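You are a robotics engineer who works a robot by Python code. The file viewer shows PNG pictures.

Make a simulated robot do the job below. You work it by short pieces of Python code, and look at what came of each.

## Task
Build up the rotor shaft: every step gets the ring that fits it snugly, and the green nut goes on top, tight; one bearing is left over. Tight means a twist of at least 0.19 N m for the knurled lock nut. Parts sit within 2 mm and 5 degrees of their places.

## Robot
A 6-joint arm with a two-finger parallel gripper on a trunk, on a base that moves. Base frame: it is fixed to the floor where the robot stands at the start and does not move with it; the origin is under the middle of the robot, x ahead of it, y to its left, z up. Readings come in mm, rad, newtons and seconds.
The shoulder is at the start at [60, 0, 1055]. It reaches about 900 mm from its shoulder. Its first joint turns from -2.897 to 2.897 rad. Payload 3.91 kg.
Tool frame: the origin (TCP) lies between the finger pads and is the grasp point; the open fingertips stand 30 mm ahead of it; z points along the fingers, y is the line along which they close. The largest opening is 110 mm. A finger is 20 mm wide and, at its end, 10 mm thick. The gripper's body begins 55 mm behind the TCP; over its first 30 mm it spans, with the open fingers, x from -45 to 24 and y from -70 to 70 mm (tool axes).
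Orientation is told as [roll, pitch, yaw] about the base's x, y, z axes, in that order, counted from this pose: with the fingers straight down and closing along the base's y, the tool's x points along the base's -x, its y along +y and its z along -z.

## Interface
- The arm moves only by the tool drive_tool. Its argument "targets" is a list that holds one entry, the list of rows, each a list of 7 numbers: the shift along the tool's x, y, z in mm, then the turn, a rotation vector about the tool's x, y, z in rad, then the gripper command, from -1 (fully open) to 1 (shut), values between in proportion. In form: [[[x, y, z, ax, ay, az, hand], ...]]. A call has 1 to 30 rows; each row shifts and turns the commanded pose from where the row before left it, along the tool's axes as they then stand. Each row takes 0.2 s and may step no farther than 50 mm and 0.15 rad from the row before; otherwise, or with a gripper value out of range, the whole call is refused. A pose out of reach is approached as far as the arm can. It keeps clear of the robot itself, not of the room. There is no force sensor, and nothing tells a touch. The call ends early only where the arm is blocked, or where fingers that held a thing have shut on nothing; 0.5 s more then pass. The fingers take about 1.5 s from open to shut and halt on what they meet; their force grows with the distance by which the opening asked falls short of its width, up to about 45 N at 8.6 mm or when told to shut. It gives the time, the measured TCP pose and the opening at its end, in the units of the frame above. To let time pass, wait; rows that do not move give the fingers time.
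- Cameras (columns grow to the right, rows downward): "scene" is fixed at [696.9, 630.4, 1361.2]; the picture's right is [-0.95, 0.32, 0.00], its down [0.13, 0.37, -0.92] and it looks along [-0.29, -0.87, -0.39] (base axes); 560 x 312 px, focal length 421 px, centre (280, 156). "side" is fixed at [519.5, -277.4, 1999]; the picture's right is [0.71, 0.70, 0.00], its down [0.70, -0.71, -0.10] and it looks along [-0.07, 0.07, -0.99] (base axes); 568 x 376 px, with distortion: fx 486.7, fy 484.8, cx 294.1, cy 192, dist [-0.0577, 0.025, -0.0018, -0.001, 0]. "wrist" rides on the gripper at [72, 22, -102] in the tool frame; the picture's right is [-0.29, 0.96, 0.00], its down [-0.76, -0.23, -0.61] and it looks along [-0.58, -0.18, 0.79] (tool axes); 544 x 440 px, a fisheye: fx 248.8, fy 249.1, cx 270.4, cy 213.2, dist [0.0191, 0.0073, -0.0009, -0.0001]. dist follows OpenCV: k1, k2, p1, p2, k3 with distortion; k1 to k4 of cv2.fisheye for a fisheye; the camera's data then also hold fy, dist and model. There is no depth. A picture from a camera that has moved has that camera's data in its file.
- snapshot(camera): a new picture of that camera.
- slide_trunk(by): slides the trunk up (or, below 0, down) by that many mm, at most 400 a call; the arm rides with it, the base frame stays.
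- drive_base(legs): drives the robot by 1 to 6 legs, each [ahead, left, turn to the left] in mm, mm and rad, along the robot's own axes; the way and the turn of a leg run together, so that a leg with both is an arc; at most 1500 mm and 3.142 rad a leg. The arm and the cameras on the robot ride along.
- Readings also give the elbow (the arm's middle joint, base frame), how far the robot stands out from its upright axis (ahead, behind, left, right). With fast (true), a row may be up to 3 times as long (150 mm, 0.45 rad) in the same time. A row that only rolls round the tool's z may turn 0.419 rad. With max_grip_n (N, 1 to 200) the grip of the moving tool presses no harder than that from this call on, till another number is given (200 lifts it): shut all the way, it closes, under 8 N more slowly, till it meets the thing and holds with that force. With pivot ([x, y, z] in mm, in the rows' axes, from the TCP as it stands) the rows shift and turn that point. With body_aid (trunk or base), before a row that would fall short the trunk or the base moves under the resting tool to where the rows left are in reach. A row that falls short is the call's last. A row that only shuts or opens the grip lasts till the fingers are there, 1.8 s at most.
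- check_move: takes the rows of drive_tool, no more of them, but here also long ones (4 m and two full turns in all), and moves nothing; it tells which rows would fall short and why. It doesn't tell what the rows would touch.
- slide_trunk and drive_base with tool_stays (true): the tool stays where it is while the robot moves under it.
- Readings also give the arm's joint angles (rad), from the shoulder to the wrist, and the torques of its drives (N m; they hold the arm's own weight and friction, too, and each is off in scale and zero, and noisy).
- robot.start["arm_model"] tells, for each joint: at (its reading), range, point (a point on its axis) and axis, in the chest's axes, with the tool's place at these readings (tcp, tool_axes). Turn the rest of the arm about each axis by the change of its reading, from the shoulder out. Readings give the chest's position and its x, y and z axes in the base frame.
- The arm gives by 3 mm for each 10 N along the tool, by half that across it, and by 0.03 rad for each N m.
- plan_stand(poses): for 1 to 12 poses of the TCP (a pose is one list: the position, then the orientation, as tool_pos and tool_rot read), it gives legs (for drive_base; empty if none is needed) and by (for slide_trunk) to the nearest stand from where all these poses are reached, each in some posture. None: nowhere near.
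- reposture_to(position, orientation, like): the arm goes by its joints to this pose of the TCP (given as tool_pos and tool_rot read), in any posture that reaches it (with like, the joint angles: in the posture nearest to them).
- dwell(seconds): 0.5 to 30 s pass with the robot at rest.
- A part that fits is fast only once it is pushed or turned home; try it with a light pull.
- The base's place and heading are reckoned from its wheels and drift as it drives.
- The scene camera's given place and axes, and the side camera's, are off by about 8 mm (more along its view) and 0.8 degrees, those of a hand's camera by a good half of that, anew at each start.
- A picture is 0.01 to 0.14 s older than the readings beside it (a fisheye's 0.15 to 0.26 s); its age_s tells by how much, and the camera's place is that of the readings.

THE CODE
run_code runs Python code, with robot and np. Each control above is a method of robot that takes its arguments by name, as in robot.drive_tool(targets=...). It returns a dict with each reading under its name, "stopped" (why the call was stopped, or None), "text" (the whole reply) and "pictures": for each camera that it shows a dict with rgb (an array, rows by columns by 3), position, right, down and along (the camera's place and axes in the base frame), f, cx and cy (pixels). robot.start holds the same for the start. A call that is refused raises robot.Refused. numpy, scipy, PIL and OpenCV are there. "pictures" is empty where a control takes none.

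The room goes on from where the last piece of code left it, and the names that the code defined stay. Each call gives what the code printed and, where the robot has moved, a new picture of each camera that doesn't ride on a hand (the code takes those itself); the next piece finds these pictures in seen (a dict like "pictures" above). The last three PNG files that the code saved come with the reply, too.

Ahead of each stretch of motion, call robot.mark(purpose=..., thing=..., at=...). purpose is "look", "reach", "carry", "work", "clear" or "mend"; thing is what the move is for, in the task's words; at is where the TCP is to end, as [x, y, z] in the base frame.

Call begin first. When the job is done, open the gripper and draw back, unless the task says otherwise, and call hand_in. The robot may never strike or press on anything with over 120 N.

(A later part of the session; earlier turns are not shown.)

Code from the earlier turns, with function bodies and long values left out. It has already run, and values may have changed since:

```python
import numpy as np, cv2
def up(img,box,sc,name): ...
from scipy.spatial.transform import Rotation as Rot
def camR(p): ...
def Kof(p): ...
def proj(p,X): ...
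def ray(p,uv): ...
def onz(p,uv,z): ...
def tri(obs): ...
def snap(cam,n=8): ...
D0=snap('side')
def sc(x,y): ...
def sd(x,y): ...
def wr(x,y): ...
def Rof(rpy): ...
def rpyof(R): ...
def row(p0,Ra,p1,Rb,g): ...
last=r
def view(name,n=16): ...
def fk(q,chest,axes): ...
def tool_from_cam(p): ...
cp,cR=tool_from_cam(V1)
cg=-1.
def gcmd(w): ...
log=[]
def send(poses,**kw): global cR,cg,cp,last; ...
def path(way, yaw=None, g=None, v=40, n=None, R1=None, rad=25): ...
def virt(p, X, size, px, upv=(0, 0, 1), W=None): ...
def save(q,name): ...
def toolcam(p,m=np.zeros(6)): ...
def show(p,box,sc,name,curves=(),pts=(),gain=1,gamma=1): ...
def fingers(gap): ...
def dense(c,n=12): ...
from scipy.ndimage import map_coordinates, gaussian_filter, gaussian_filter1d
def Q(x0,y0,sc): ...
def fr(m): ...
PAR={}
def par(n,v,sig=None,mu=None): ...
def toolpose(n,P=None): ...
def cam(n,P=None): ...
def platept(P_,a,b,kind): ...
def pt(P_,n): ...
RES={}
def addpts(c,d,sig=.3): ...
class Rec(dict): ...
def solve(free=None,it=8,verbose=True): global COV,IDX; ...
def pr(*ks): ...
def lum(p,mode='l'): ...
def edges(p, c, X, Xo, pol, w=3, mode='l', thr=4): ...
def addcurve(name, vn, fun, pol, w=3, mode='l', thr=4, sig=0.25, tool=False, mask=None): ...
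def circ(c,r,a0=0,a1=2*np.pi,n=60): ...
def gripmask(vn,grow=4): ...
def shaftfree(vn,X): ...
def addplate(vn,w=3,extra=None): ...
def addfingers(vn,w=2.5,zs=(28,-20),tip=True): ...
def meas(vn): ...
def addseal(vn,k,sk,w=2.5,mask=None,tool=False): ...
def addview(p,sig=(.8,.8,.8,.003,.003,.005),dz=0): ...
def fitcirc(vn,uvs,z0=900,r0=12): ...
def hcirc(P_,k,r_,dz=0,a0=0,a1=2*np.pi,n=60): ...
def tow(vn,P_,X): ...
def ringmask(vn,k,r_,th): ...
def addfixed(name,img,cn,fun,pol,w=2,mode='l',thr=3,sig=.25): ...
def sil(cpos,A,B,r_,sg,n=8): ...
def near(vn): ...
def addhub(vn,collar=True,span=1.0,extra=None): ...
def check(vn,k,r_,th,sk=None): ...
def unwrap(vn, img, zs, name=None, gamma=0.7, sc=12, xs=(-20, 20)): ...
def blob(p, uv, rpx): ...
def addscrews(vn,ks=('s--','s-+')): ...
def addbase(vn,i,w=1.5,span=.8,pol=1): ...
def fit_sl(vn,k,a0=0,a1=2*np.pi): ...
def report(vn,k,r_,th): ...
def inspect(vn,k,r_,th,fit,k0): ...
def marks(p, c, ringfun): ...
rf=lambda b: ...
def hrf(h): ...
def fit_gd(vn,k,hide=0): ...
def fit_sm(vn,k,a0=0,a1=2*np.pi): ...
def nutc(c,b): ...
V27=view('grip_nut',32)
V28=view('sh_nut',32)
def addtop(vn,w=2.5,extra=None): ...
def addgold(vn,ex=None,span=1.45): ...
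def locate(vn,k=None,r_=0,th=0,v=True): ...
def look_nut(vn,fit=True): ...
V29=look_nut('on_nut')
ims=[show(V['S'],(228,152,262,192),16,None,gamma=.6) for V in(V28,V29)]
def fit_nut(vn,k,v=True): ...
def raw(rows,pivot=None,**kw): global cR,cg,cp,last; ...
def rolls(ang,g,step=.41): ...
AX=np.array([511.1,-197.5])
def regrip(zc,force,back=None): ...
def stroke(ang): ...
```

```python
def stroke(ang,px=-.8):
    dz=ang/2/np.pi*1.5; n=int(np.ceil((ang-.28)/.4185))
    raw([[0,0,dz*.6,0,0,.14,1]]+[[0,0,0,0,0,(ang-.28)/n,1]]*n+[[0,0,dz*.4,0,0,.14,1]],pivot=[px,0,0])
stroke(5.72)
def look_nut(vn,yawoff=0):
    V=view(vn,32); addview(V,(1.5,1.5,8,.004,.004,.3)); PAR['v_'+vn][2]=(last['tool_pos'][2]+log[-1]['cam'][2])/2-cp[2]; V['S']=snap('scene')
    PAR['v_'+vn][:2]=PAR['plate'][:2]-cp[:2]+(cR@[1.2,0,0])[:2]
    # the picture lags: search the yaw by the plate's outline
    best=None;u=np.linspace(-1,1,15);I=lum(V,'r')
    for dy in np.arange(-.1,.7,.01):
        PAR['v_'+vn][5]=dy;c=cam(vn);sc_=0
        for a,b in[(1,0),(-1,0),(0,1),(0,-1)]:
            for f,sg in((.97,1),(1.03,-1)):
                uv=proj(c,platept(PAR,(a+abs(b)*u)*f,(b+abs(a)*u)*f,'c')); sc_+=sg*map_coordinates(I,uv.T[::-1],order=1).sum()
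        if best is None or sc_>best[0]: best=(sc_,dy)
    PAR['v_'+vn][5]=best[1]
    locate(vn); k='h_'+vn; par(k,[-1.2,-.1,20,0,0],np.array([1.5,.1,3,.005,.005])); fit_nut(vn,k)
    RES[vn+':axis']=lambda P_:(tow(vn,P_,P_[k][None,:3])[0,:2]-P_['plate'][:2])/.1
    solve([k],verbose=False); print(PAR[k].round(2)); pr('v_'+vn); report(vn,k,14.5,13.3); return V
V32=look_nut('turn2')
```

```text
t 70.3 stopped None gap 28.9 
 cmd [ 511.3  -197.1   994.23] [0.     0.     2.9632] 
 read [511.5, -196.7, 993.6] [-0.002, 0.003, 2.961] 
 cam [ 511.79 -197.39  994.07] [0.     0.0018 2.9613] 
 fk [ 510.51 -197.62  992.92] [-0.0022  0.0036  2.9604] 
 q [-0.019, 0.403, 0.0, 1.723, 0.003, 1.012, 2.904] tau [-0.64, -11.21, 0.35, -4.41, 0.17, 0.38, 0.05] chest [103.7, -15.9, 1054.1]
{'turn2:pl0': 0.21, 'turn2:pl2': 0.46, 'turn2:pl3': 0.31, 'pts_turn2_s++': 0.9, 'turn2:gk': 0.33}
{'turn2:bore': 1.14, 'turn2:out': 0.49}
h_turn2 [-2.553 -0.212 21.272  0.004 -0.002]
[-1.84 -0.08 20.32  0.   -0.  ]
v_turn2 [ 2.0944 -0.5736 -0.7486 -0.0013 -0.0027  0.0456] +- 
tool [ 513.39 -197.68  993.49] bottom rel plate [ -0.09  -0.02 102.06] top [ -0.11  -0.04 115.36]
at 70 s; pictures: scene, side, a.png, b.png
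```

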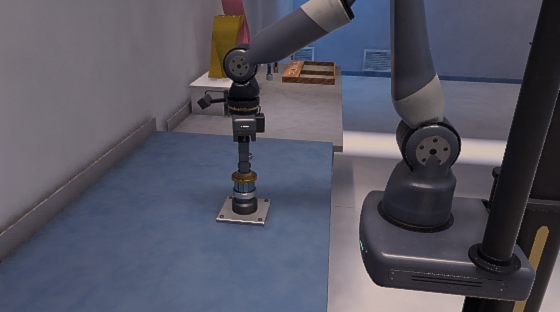

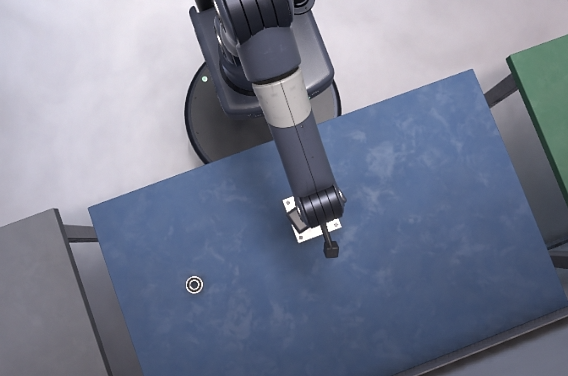

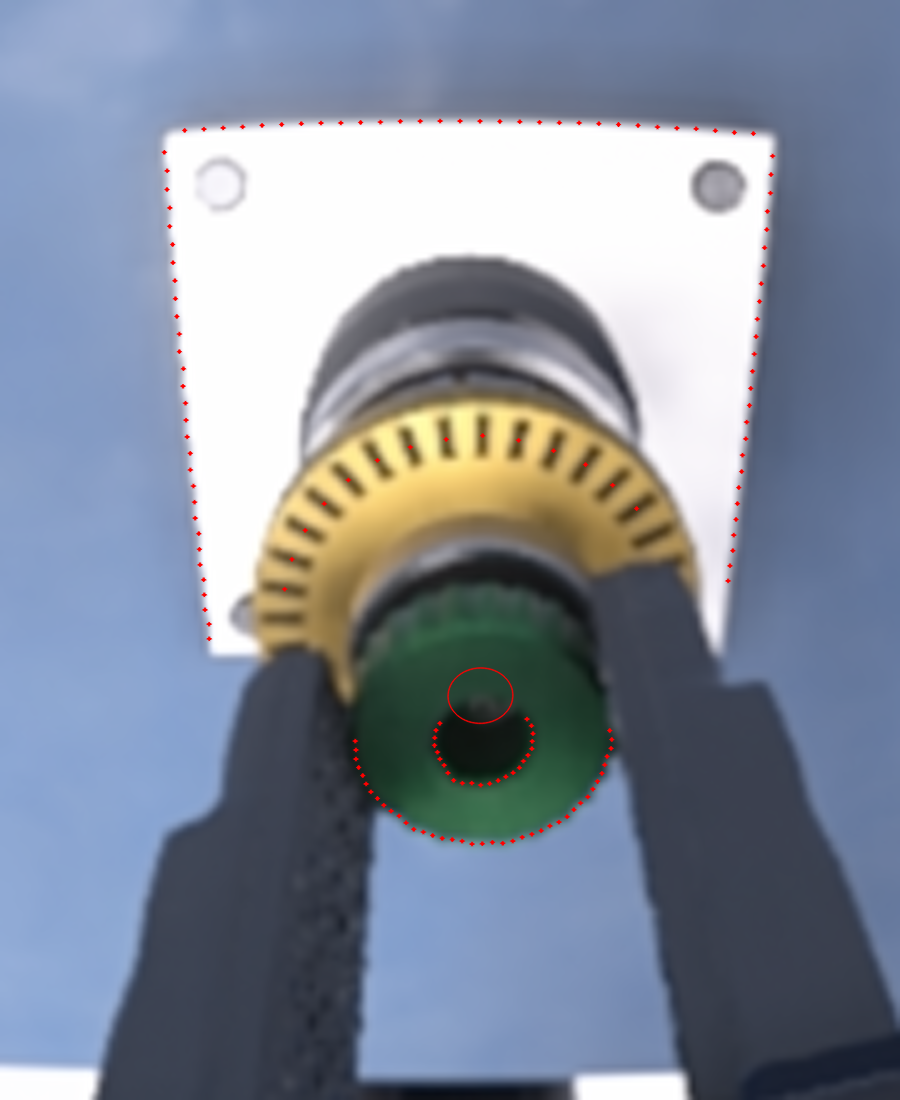

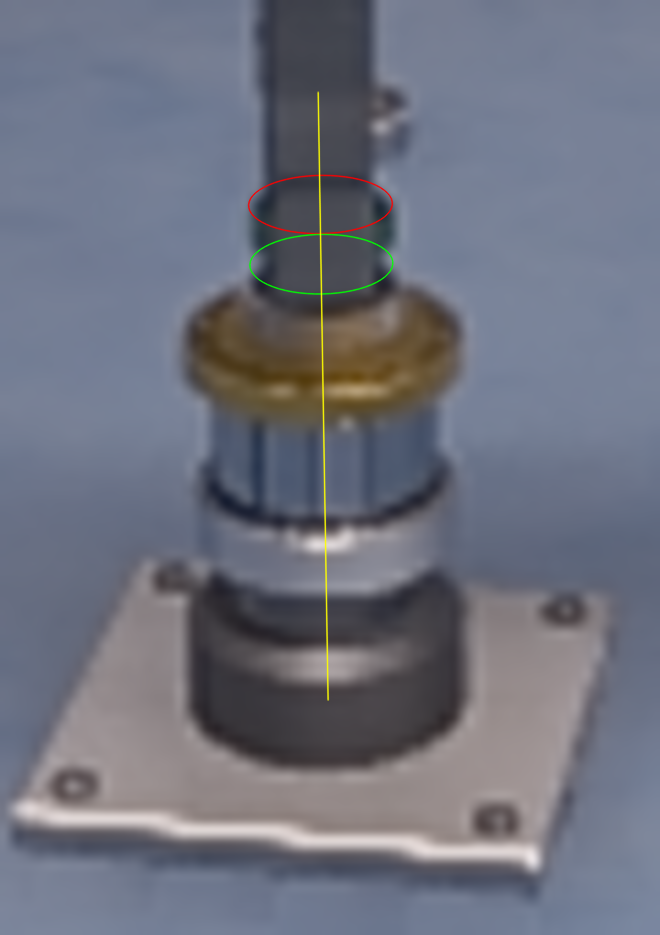

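```python
AX=np.array([510.9,-197.4])
regrip(994.0,20)
V33=look_nut('regrip2')
stroke(5.72,-.5)
V34=look_nut('turn3')
```

```text
t 75.0 stopped None gap 29.0 
 cmd [ 510.9 -197.4  994. ] [0.  0.  2.4] 
 read [509.3, -196.9, 992.3] [0.004, 0.001, 2.402] 
 cam [ 511.49 -197.05  994.05] [ 0.0045 -0.002   2.4002] 
 fk [ 510.1  -196.98  992.05] [ 0.0028 -0.0019  2.4004] 
 q [-0.023, 0.407, 0.0, 1.721, -0.003, 1.016, -2.812] tau [-0.7, -11.59, 0.1, -5.75, 0.2, -0.18, -0.08] chest [103.3, -15.8, 1054.1]
{'regrip2:pl0': 0.42, 'regrip2:pl2': 0.58, 'regrip2:pl3': 0.23, 'pts_regrip2_s--': 1.62, 'regrip2:gk': 0.48}
{'regrip2:bore': 0.96, 'regrip2:out': 0.58}
h_regrip2 [-1.909 -0.324 20.378 -0.001  0.003]
[-1.28 -0.2  19.55 -0.    0.  ]
v_regrip2 [ 1.6776 -0.7942 -0.8269 -0.0056  0.0034  0.0011] +- 
tool [ 512.58 -198.19  993.17] bottom rel plate [ -0.08  -0.07 102.52] top [ -0.06   0.05 115.82]
t 78.4 stopped None gap 29.0 
 cmd [ 511.02 -197.15  992.63] [0.     0.     2.9632] 
 read [509.1, -196.9, 991.2] [0.001, -0.001, 2.966] 
 cam [ 511.35 -196.76  993.07] [ 0.0018 -0.0001  2.9648] 
 fk [ 509.75 -197.38  990.57] [-0.0004 -0.0009  2.9642] 
 q [-0.019, 0.407, 0.0, 1.726, 0.0, 1.009, 2.902] tau [0.71, -12.61, 0.34, -5.8, -0.35, 0.29, 0.08] chest [103.9, -15.6, 1054.1]
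{'turn3:pl0': 0.28, 'turn3:pl2': 0.51, 'turn3:pl3': 0.27, 'pts_turn3_s++': 0.49, 'turn3:gk': 0.41}
{'turn3:bore': 1.38, 'turn3:out': 0.59}
h_turn3 [-1.891 -0.174 20.739  0.004 -0.002]
[-1.26 -0.07 19.92  0.   -0.  ]
v_turn3 [ 1.8878 -0.4028 -0.9411 -0.0038  0.0007  0.0608] +- 
tool [ 512.91 -197.55  991.69] bottom rel plate [ -0.12  -0.09 100.67] top [ -0.1   -0.07 113.97]
at 78 s; pictures: scene, side, a.png, b.png
```

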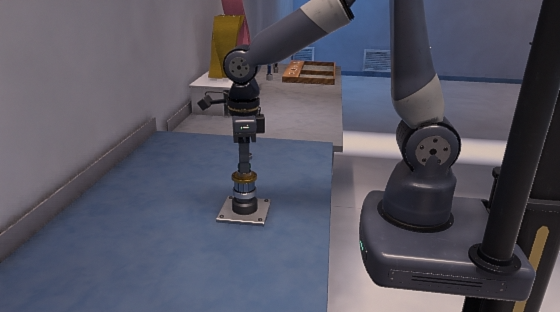

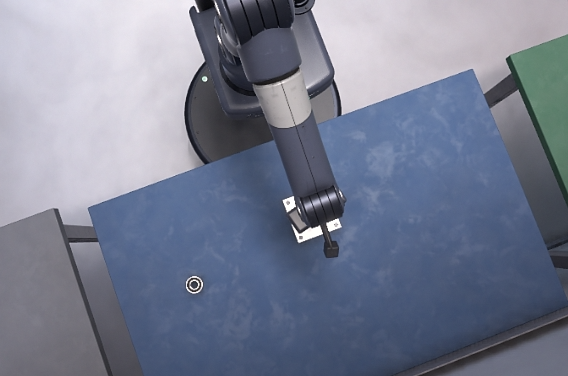

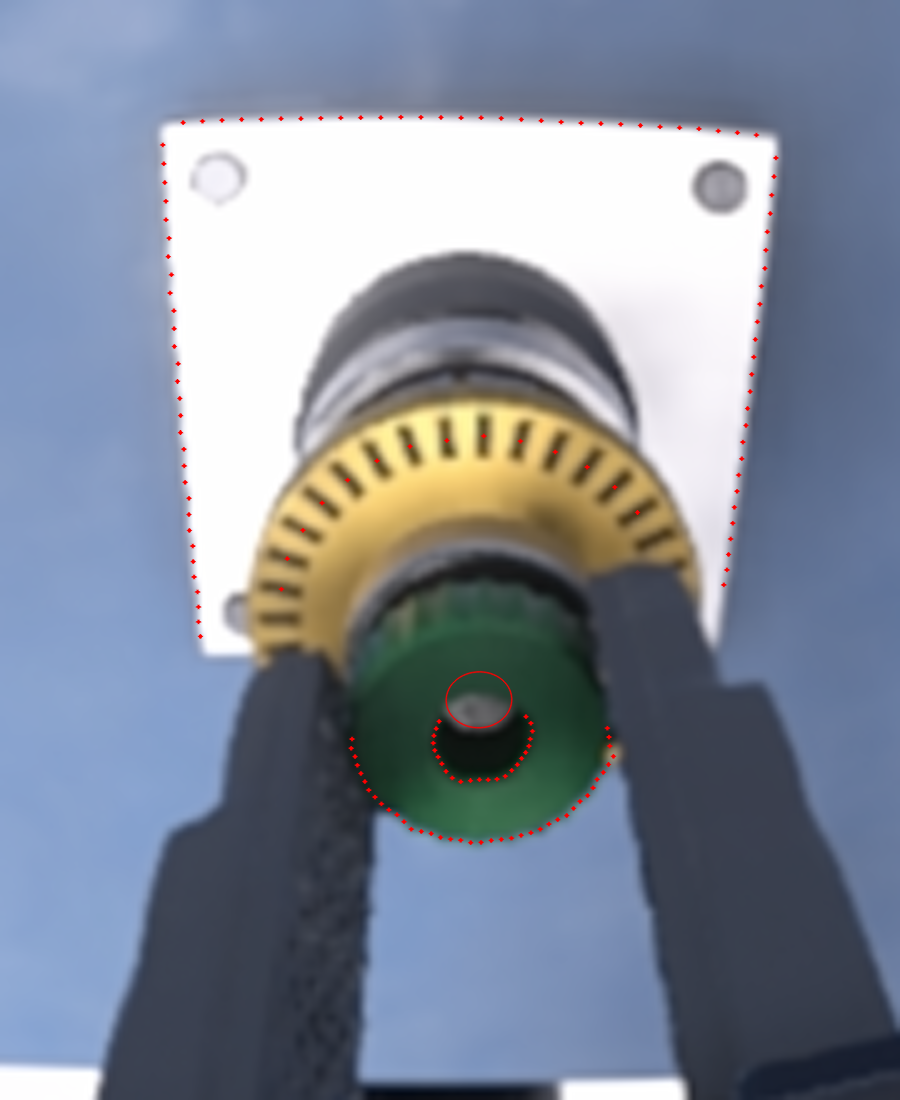

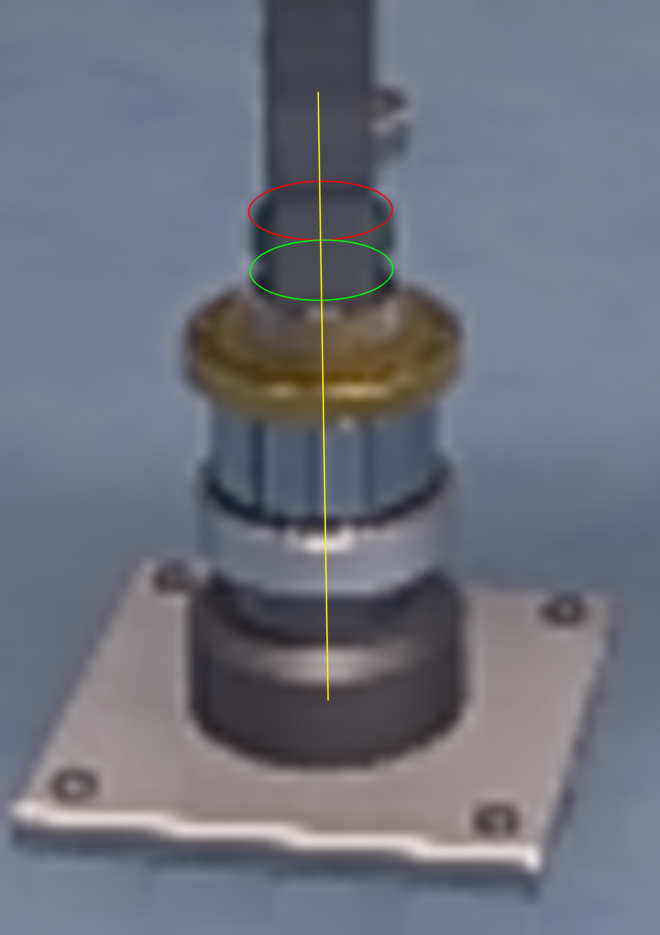

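```python
regrip(992.6,15)
stroke(3.2,-.5)
V35=look_nut('turn4a')
```

```text
t 83.2 stopped None gap 28.8 
 cmd [ 510.9 -197.4  992.6] [0.  0.  2.4] 
 read [509.1, -197.4, 991.1] [-0.004, 0.0, 2.401] 
 cam [ 510.93 -197.9   992.69] [-0.0044 -0.0013  2.3992] 
 fk [ 509.9  -197.81  990.57] [-0.0045 -0.0005  2.4014] 
 q [-0.016, 0.407, 0.0, 1.726, 0.005, 1.007, -2.824] tau [0.96, -13.27, 0.32, -5.24, -0.33, 0.04, 0.0] chest [103.8, -15.6, 1054.1]
t 85.4 stopped None gap 28.8 
 cmd [ 510.18 -196.7   991.84] [ 0.   0.  -0.8] 
 read [509.4, -197.0, 990.3] [0.001, -0.001, -0.802] 
 cam [ 510.76 -196.25  992.81] [-0.0012  0.0002 -0.8003] 
 fk [ 509.24 -196.76  990.12] [ 0.0001  0.0009 -0.8012] 
 q [-0.021, 0.407, 0.0, 1.728, 0.0, 1.007, 0.386] tau [-1.06, -12.73, 0.14, -7.06, 0.17, -0.32, 0.08] chest [103.5, -15.8, 1054.1]
{'turn4a:pl1': 0.22, 'turn4a:pl2': 0.2, 'turn4a:pl3': 0.37, 'pts_turn4a_s--': 0.43, 'turn4a:gk': 0.37}
{'turn4a:bore': 1.15, 'turn4a:out': 0.53}
h_turn4a [-2.177 -0.272 20.399  0.002  0.   ]
[-1.79 -0.17 19.88  0.    0.  ]
v_turn4a [ 0.2387  0.5597 -1.132   0.0007 -0.0029  0.0444] +- 
tool [ 510.42 -196.14  990.7 ] bottom rel plate [-0.06 -0.14 99.73] top [ -0.08  -0.14 113.03]
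at 85 s; pictures: scene, side, a.png, b.png
```

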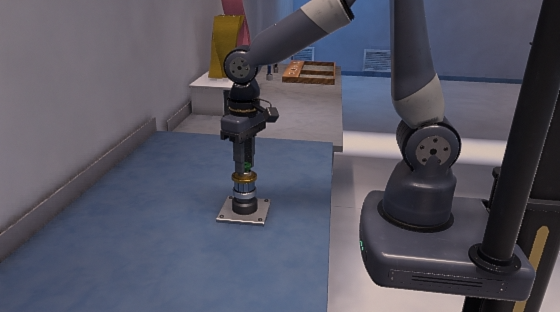

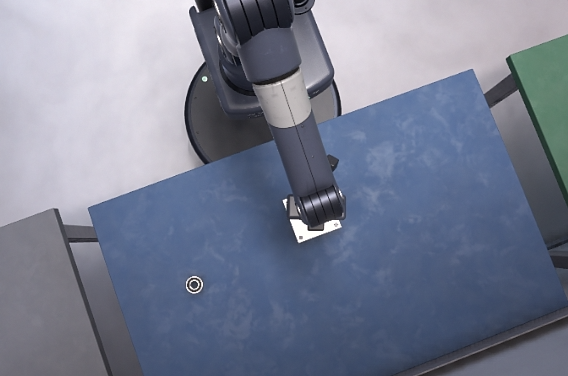

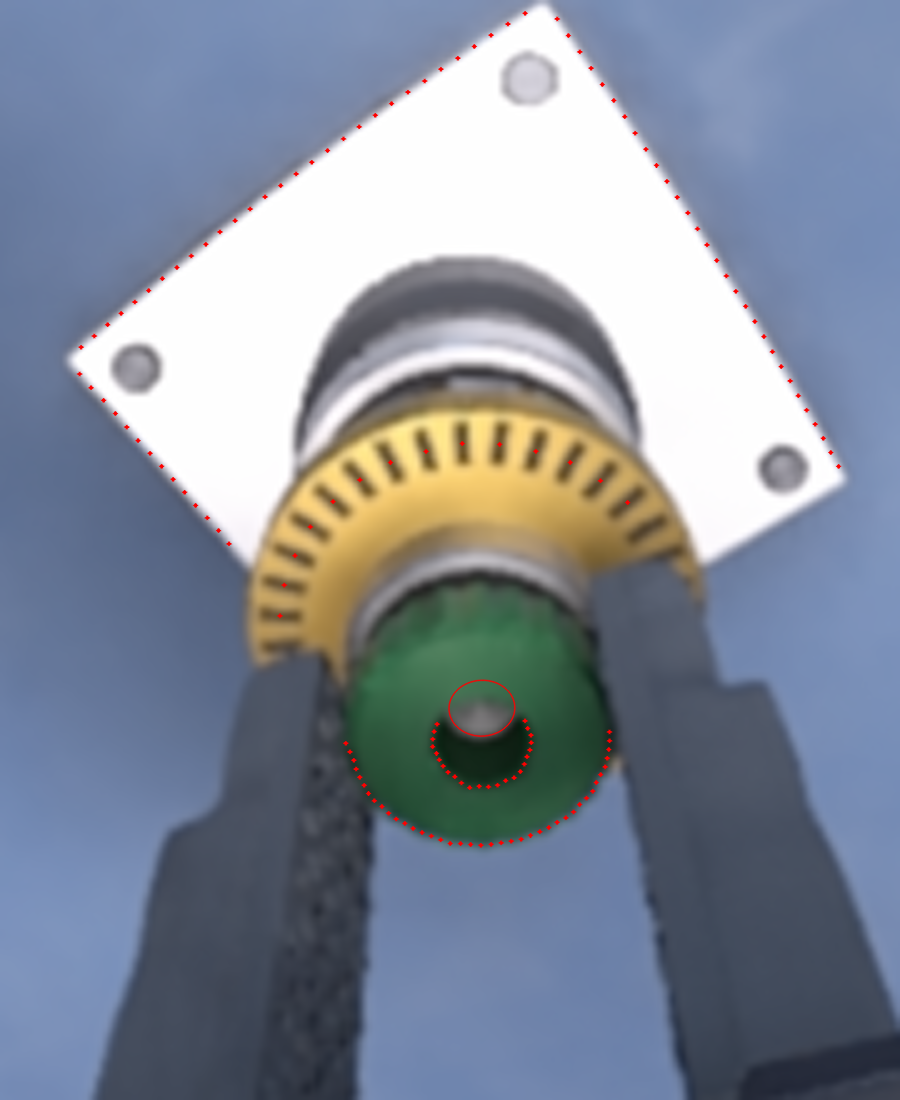

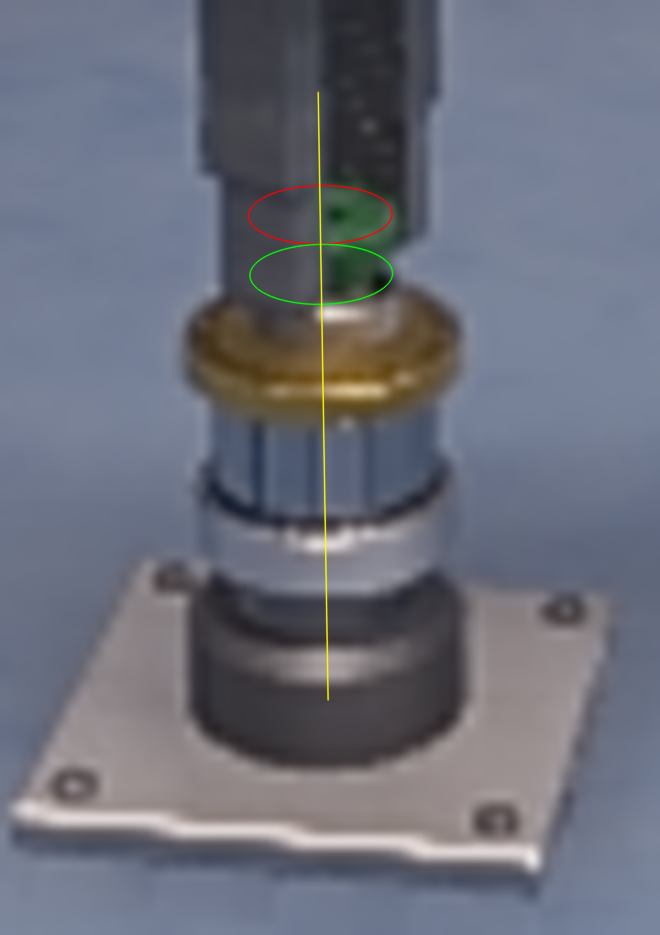

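```python
stroke(2.52,-.8)
V36=look_nut('turn4b')
```

```text
t 87.3 stopped None gap 28.8 
 cmd [ 511.53 -197.42  991.23] [0.     0.     2.9632] 
 read [511.2, -196.3, 991.0] [-0.001, 0.001, 2.961] 
 cam [ 512.3  -198.12  993.09] [-0.0021 -0.002   2.96  ] 
 fk [ 510.82 -197.5   989.31] [-0.0018  0.0007  2.9592] 
 q [-0.019, 0.412, 0.0, 1.724, 0.002, 1.005, 2.906] tau [0.49, -12.66, 0.0, -7.05, -0.29, -0.32, 0.07] chest [103.6, -15.5, 1054.1]
{'turn4b:pl0': 0.29, 'turn4b:pl2': 0.54, 'turn4b:pl3': 0.3, 'pts_turn4b_s++': 0.96, 'turn4b:gk': 0.26}
{'turn4b:bore': 1.32, 'turn4b:out': 0.47}
h_turn4b [-1.911 -0.181 20.241  0.002 -0.002]
[-1.58 -0.12 19.81  0.   -0.  ]
v_turn4b [ 1.7409 -0.2041 -1.0654 -0.0024  0.      0.0513] +- 
tool [ 513.27 -197.62  990.17] bottom rel plate [-0.07 -0.01 99.26] top [ -0.04  -0.01 112.56]
at 87 s; pictures: scene, side, a.png, b.png
```

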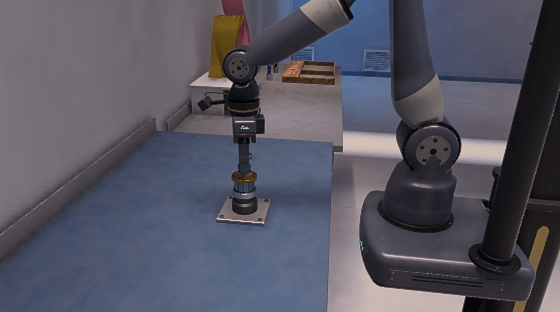

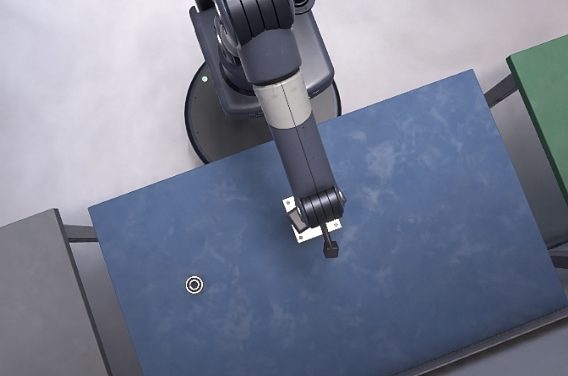

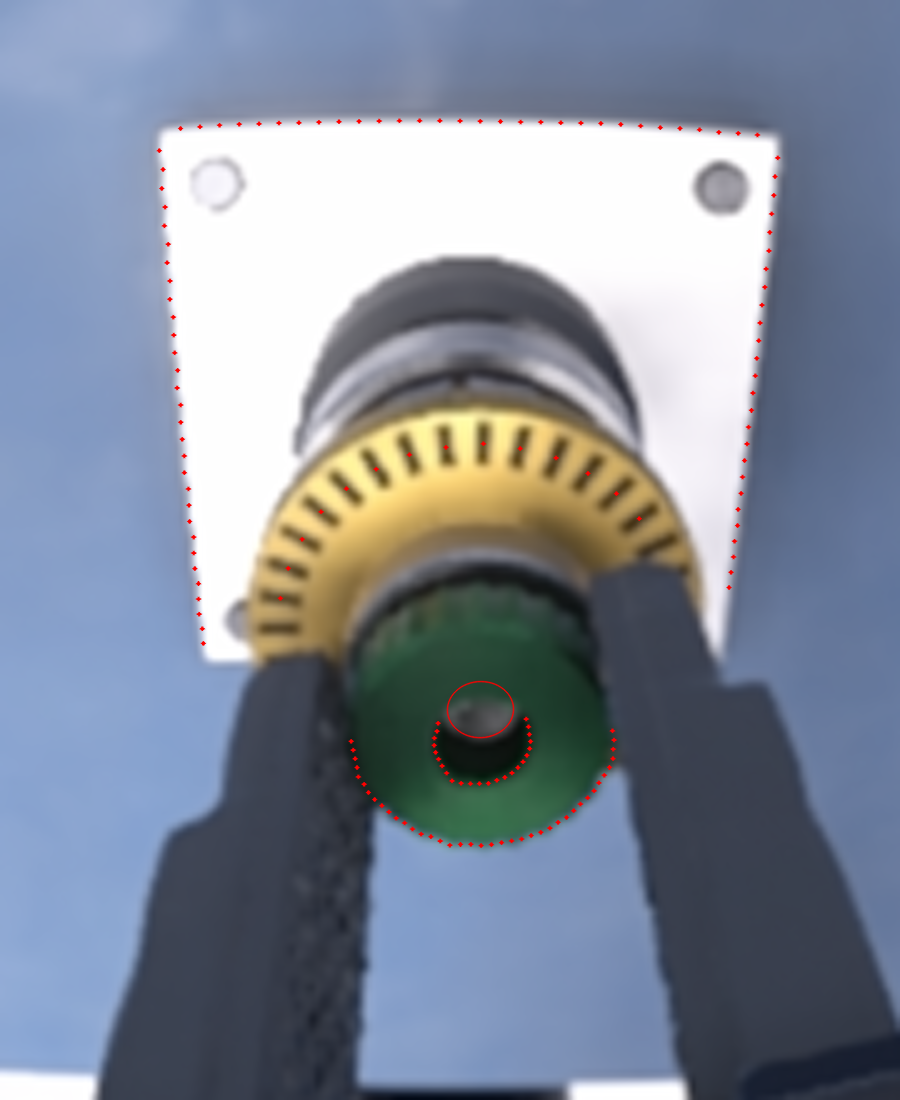

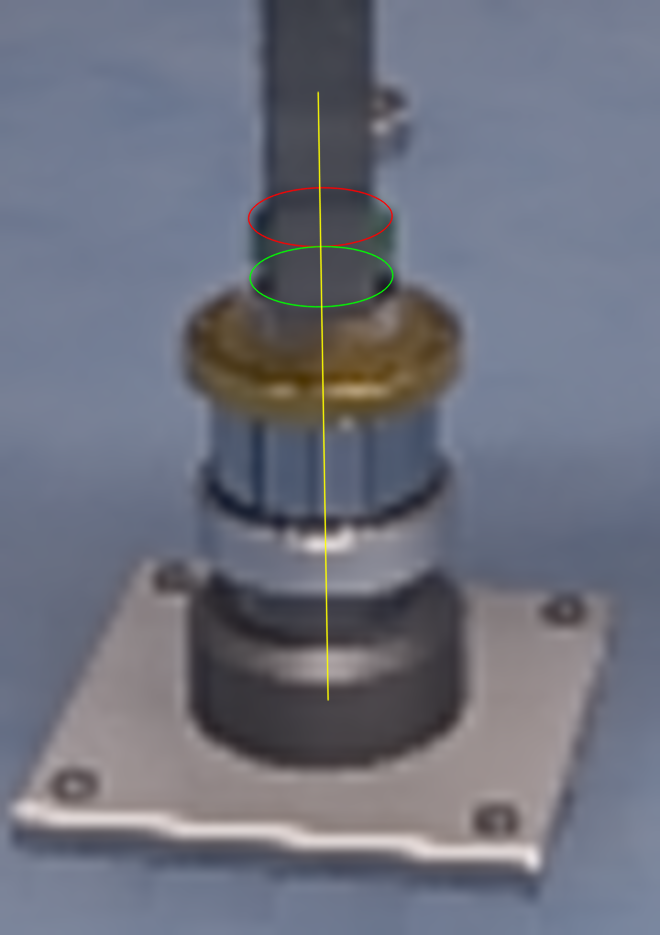

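```python
regrip(991.3,15)
for i in range(5):
    stroke(1.1,-.7)
    if last['joint torques'][6]>.15 or last['stopped']: break
V37=look_nut('turn5')
```

```text
t 92.3 stopped None gap 28.8 
 cmd [ 510.9 -197.4  991.3] [0.  0.  2.4] 
 read [510.1, -197.4, 988.7] [0.002, 0.003, 2.398] 
 cam [ 512.24 -198.64  990.41] [0.0006 0.0025 2.3995] 
 fk [ 510.19 -198.43  989.41] [-0.0004  0.0009  2.3961] 
 q [-0.017, 0.41, 0.0, 1.726, 0.0, 1.004, -2.815] tau [0.45, -12.51, 0.07, -5.36, -0.45, 0.22, 0.03] chest [103.9, -15.6, 1054.1]
t 93.6 stopped None gap 29.1 
 cmd [ 510.2  -197.6   991.04] [0.  0.  1.3] 
 read [509.8, -197.6, 989.4] [0.001, -0.003, 1.301] 
 cam [ 511.03 -198.34  988.81] [-0.0002 -0.0042  1.3041] 
 fk [ 509.25 -198.34  988.88] [ 0.0006 -0.0031  1.3022] 
 q [-0.016, 0.41, 0.0, 1.728, 0.003, 1.004, -1.724] tau [-0.75, -13.0, 0.2, -5.03, 0.14, 0.25, -0.04] chest [103.7, -15.9, 1054.1]
t 94.8 stopped None gap 29.1 
 cmd [ 509.7  -197.07  990.77] [0.  0.  0.2] 
 read [508.7, -197.7, 988.2] [-0.002, -0.001, 0.206] 
 cam [ 510.2  -196.98  990.17] [-0.001  -0.002   0.2058] 
 fk [ 508.28 -197.75  988.7 ] [-0.0003 -0.001   0.2061] 
 q [-0.017, 0.407, 0.0, 1.733, 0.0, 1.0, -0.625] tau [0.65, -12.32, 0.23, -5.5, -0.09, 0.12, 0.16] chest [103.7, -15.7, 1054.1]
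{'turn5:pl1': 0.35, 'turn5:pl2': 0.33, 'turn5:pl3': 0.24, 'pts_turn5_s--': 0.61, 'turn5:gk': 0.36}
{'turn5:bore': 0.92, 'turn5:out': 0.56}
h_turn5 [-1.122 -0.285 19.268 -0.001 -0.001]
[-1.56 -0.37 19.85 -0.   -0.  ]
v_turn5 [ 0.3308 -0.3637 -1.4139  0.     -0.0038  0.0544] +- 
tool [ 510.03 -197.43  989.36] bottom rel plate [ 0.02 -0.04 98.42] top [ -0.05  -0.05 111.72]
at 95 s; pictures: scene, side, a.png, b.png
```

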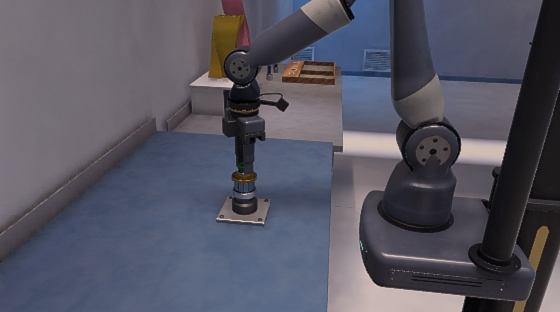

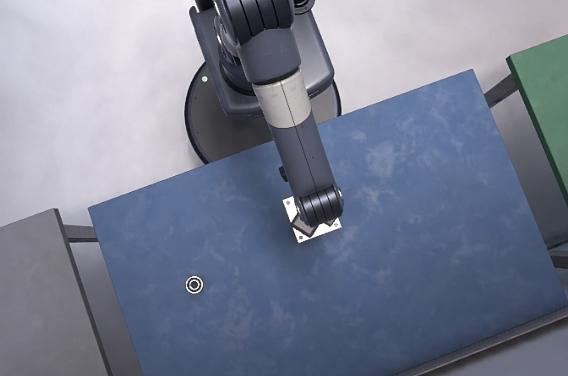

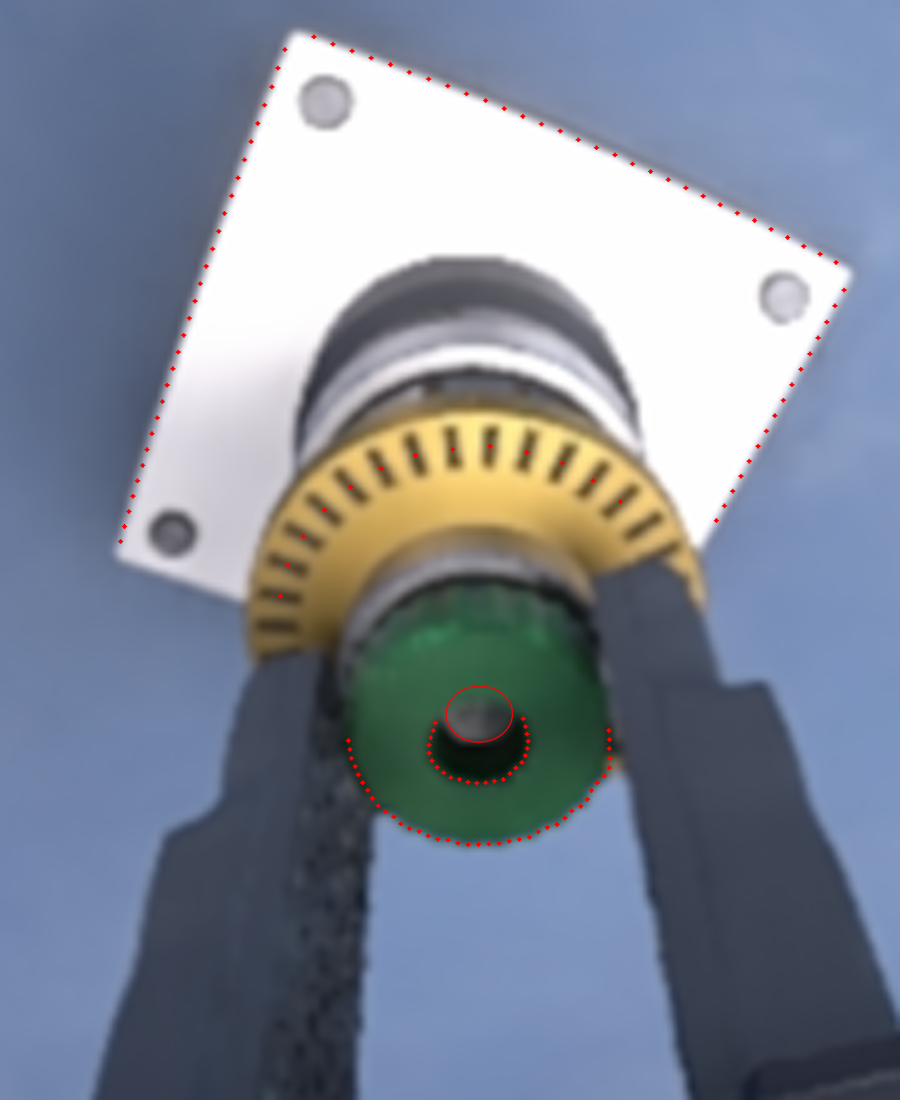

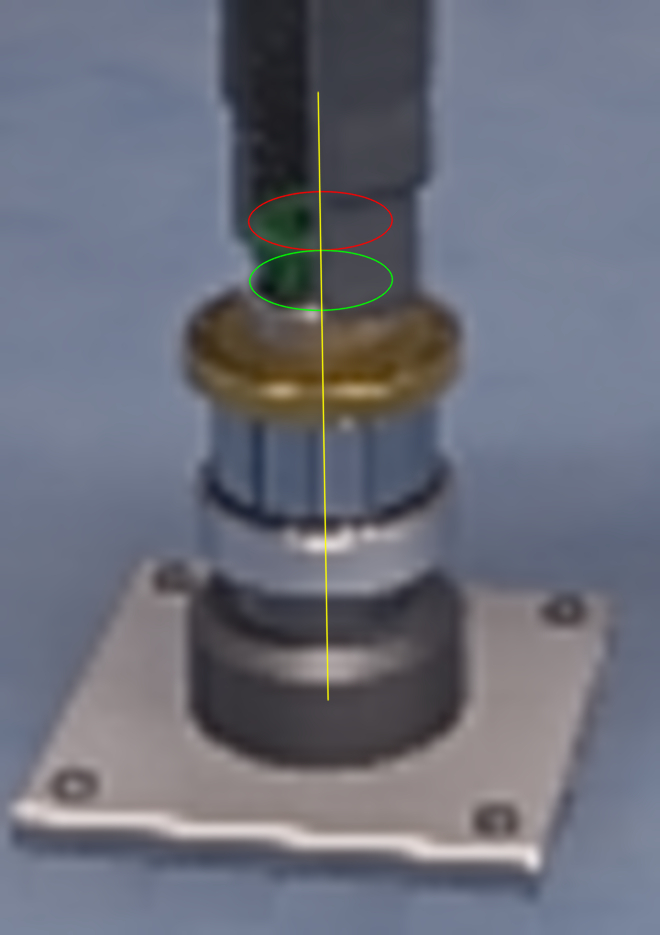

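```python
raw([[0,0,0,0,0,0,1],[0,0,0,0,0,.06,1],[0,0,0,0,0,.06,1]],pivot=[-.7,0,0],max_grip_n=35)
print('lag',last['tool_rot'][2]-rpyof(cR)[2])
```

```text
t 95.8 stopped None gap 28.5 
 cmd [ 509.69 -196.98  990.77] [0.   0.   0.08] 
 read [508.7, -197.6, 988.1] [0.0, -0.001, 0.092] 
 cam [ 509.95 -197.25  989.4 ] [-0.     -0.0014  0.0911] 
 fk [ 508.5  -197.69  988.93] [ 0.0001 -0.0003  0.0911] 
 q [-0.017, 0.408, 0.0, 1.731, 0.0, 1.002, -0.51] tau [0.79, -12.32, 0.17, -6.51, -0.14, -0.22, 0.39] chest [103.6, -15.5, 1054.1]
lag 0.011999999999999914
at 96 s; pictures: scene, side
```

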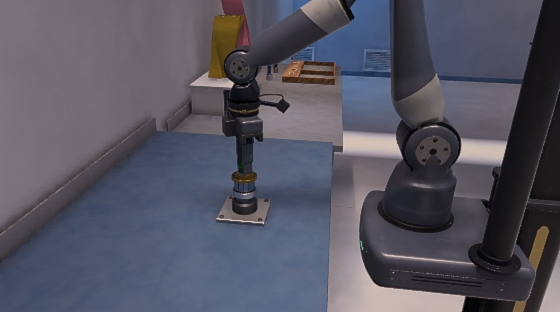

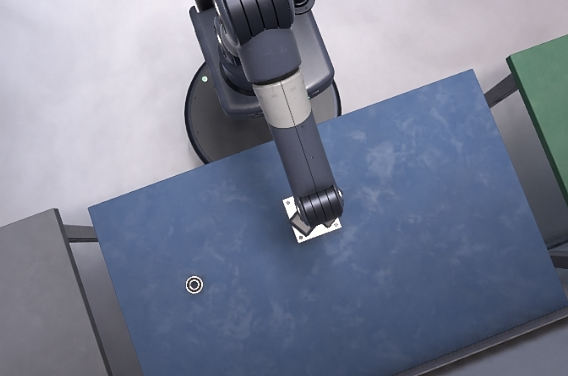

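```python
raw([[0,0,-2.5,0,0,0,1],[0,0,0,0,0,0,1]])
print('lag',last['tool_rot'][2]-rpyof(cR)[2])
V38=look_nut('pull_nut')
```

```text
t 96.2 stopped None gap 28.5 
 cmd [ 509.69 -196.98  993.27] [0.   0.   0.08] 
 read [508.7, -197.6, 988.2] [0.001, 0.003, 0.091] 
 cam [ 510.   -197.14  989.42] [-0.0004 -0.0002  0.0892] 
 fk [ 508.35 -197.61  988.65] [-0.0001  0.0024  0.0879] 
 q [-0.019, 0.408, 0.0, 1.731, -0.002, 1.004, -0.504] tau [-0.25, -14.86, 0.02, -7.75, 0.23, -0.29, 0.34] chest [103.7, -15.9, 1053.9]
lag 0.010999999999999913
{'pull_nut:pl1': 0.28, 'pull_nut:pl2': 0.4, 'pull_nut:pl3': 0.29, 'pts_pull_nut_s--': 0.82, 'pull_nut:gk': 0.43}
{'pull_nut:bore': 1.27, 'pull_nut:out': 0.65}
h_pull_nut [-1.334 -0.085 19.171 -0.001 -0.002]
[-1.88 -0.2  19.9  -0.   -0.  ]
v_pull_nut [ 0.0975 -0.3296 -3.8125  0.0002 -0.001   0.0083] +- 
tool [ 509.78 -197.31  989.46] bottom rel plate [-0.01  0.01 98.46] top [ -0.06   0.   111.76]
at 96 s; pictures: scene, side, a.png, b.png
```

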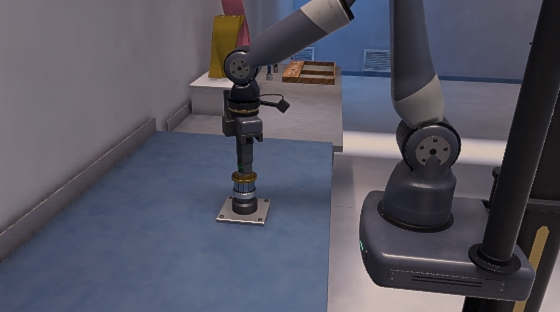

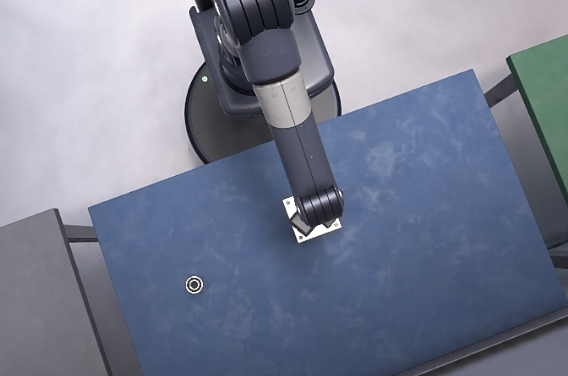

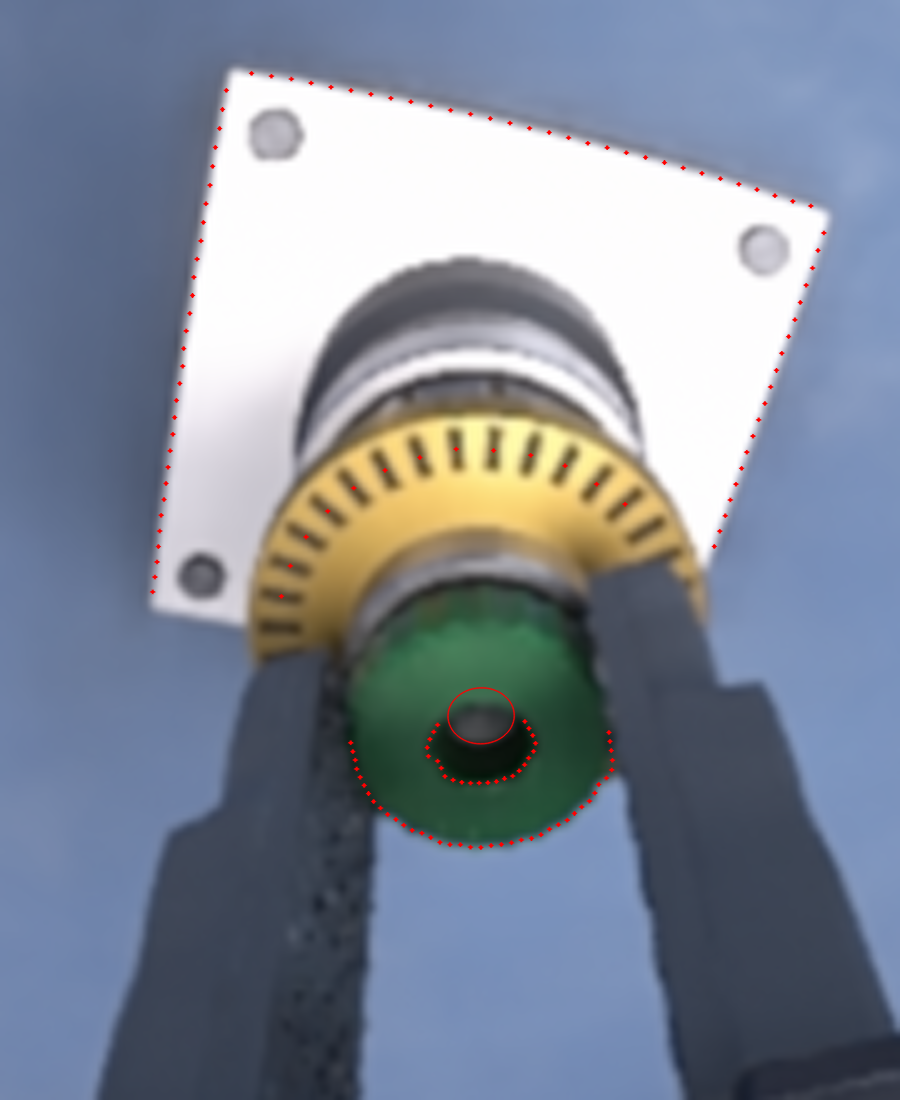

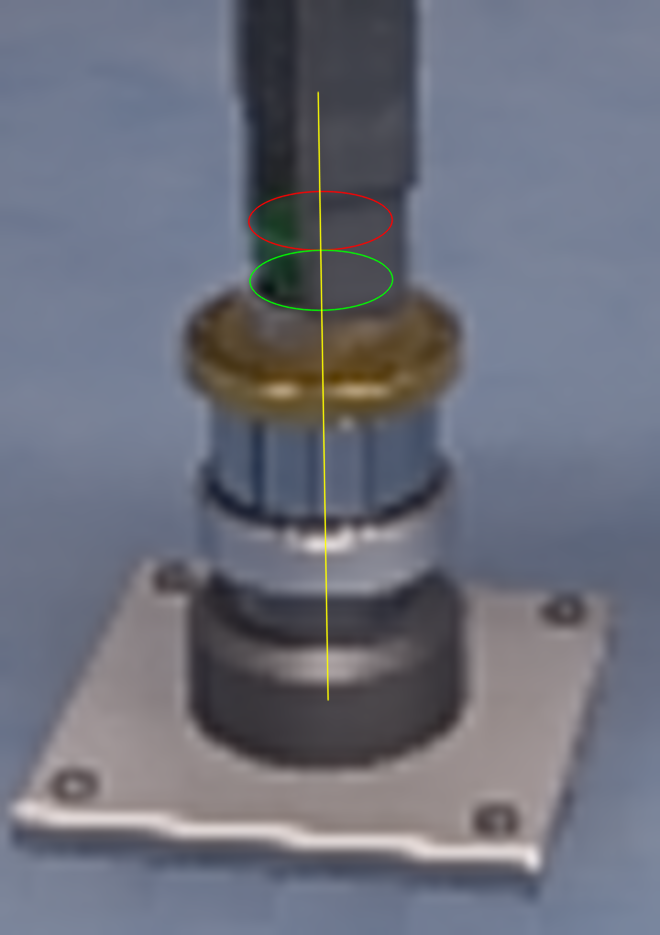

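```python
xy=cp[:2].copy(); end=[470,-180,1130]
robot.mark(purpose="clear",thing="green nut",at=end)
send([(cp.copy(),cR,gcmd(44))]+path([np.r_[xy,1050],end],g=-1.0,v=35),max_grip_n=200)
V39=view('end',32); SE=snap('scene'); DE=snap('side'); c=cam('scene'); B=PAR['plate'][:3]
cs=[proj(c,circ(B+[0,0,h],r_,-.2,2.95)) for r_,h in((27.5,40.6),(27.5,53.6),(23.3,55.6),(29,80),(29,87.4),(16,89.8),(16,98.8),(14.5,112))]
save(np.hstack([show(SE,(220,152,270,228),11,None,gamma=.7),show(SE,(220,152,270,228),11,None,cs,gamma=.7)]),'a.png')
show(V39,(0,0,544,440),2,'b.png')
save(np.hstack([show(D0,(175,265,215,305),10,None),show(DE,(175,265,215,305),10,None)]),'c.png')
```

```text
t 98.3 stopped None gap 110.1 
 cmd [ 470. -180. 1130.] [0.   0.   0.08] 
 read [467.7, -179.4, 1128.7] [-0.003, 0.002, 0.079] 
 cam [ 469.16 -179.57 1130.52] [-0.0018  0.0002  0.0825] 
 fk [ 468.05 -180.65 1129.62] [-0.003  -0.      0.0805] 
 q [-0.017, 0.119, 0.0, 1.616, -0.003, 1.405, -0.499] tau [0.01, -7.97, 0.04, -6.86, -0.04, 0.13, -0.01] chest [103.3, -15.6, 1054.1]
at 98 s; pictures: scene, side, a.png, b.png, c.png
```

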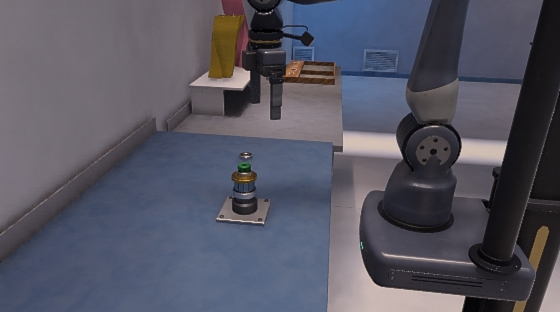

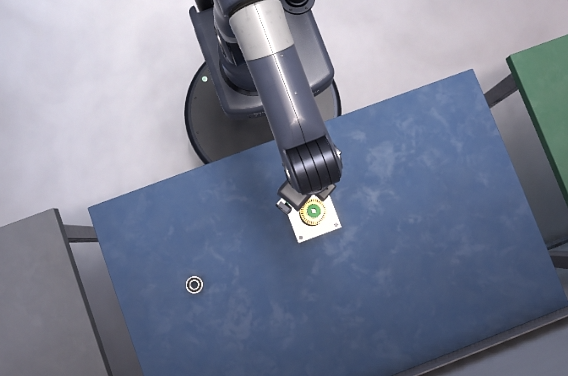

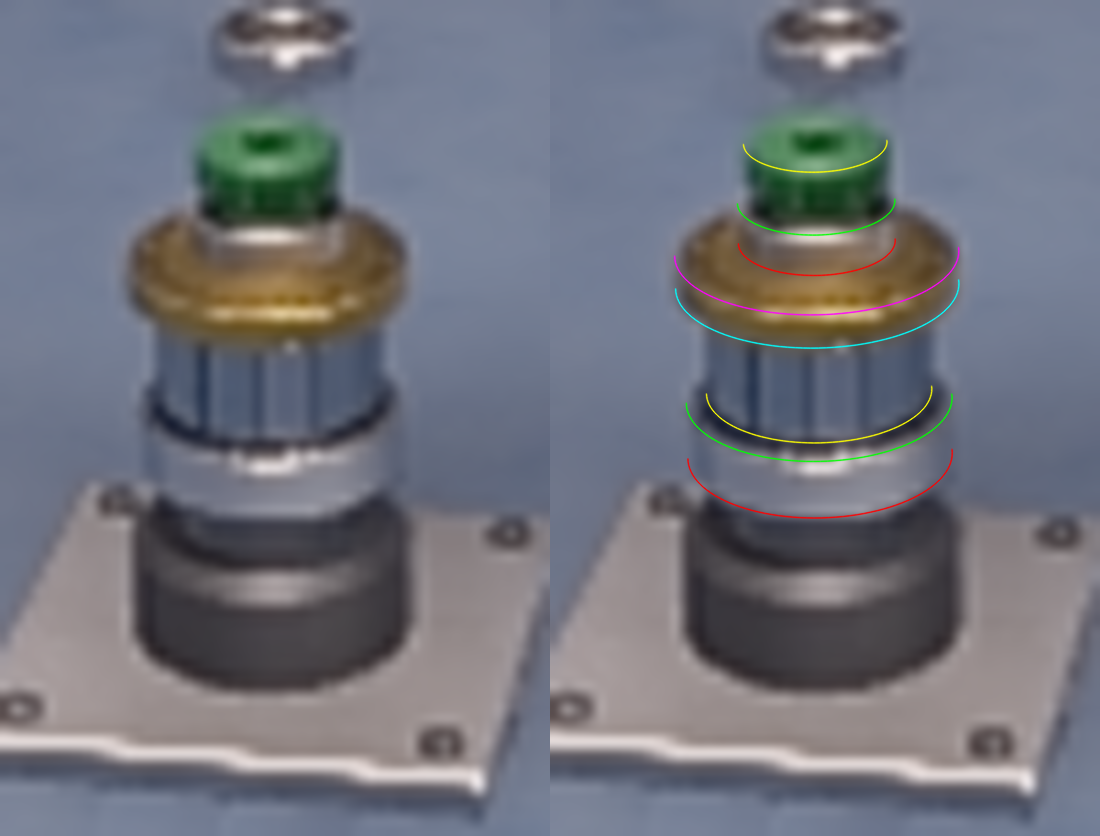

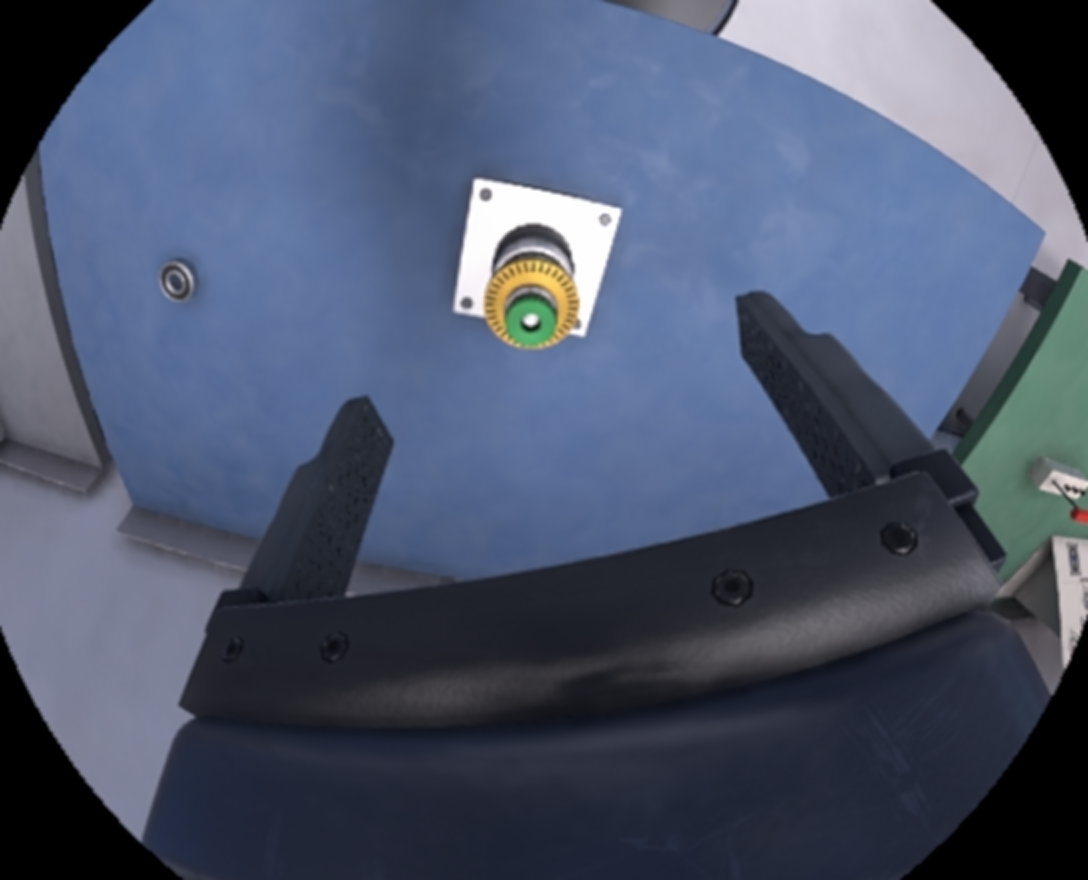

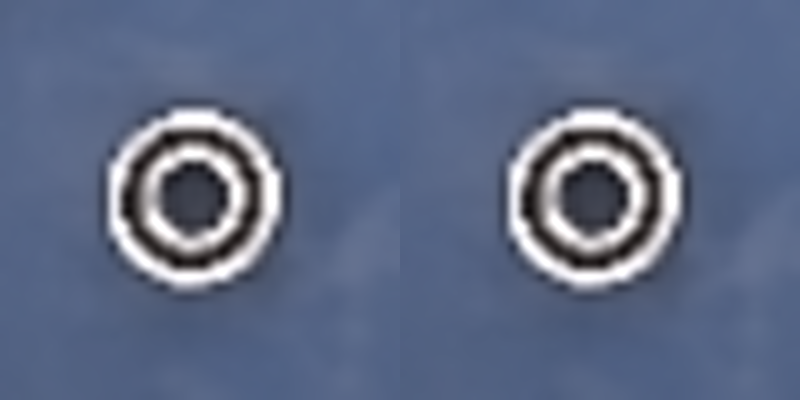

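Request:
hand_in()

```text
Handed in.
```

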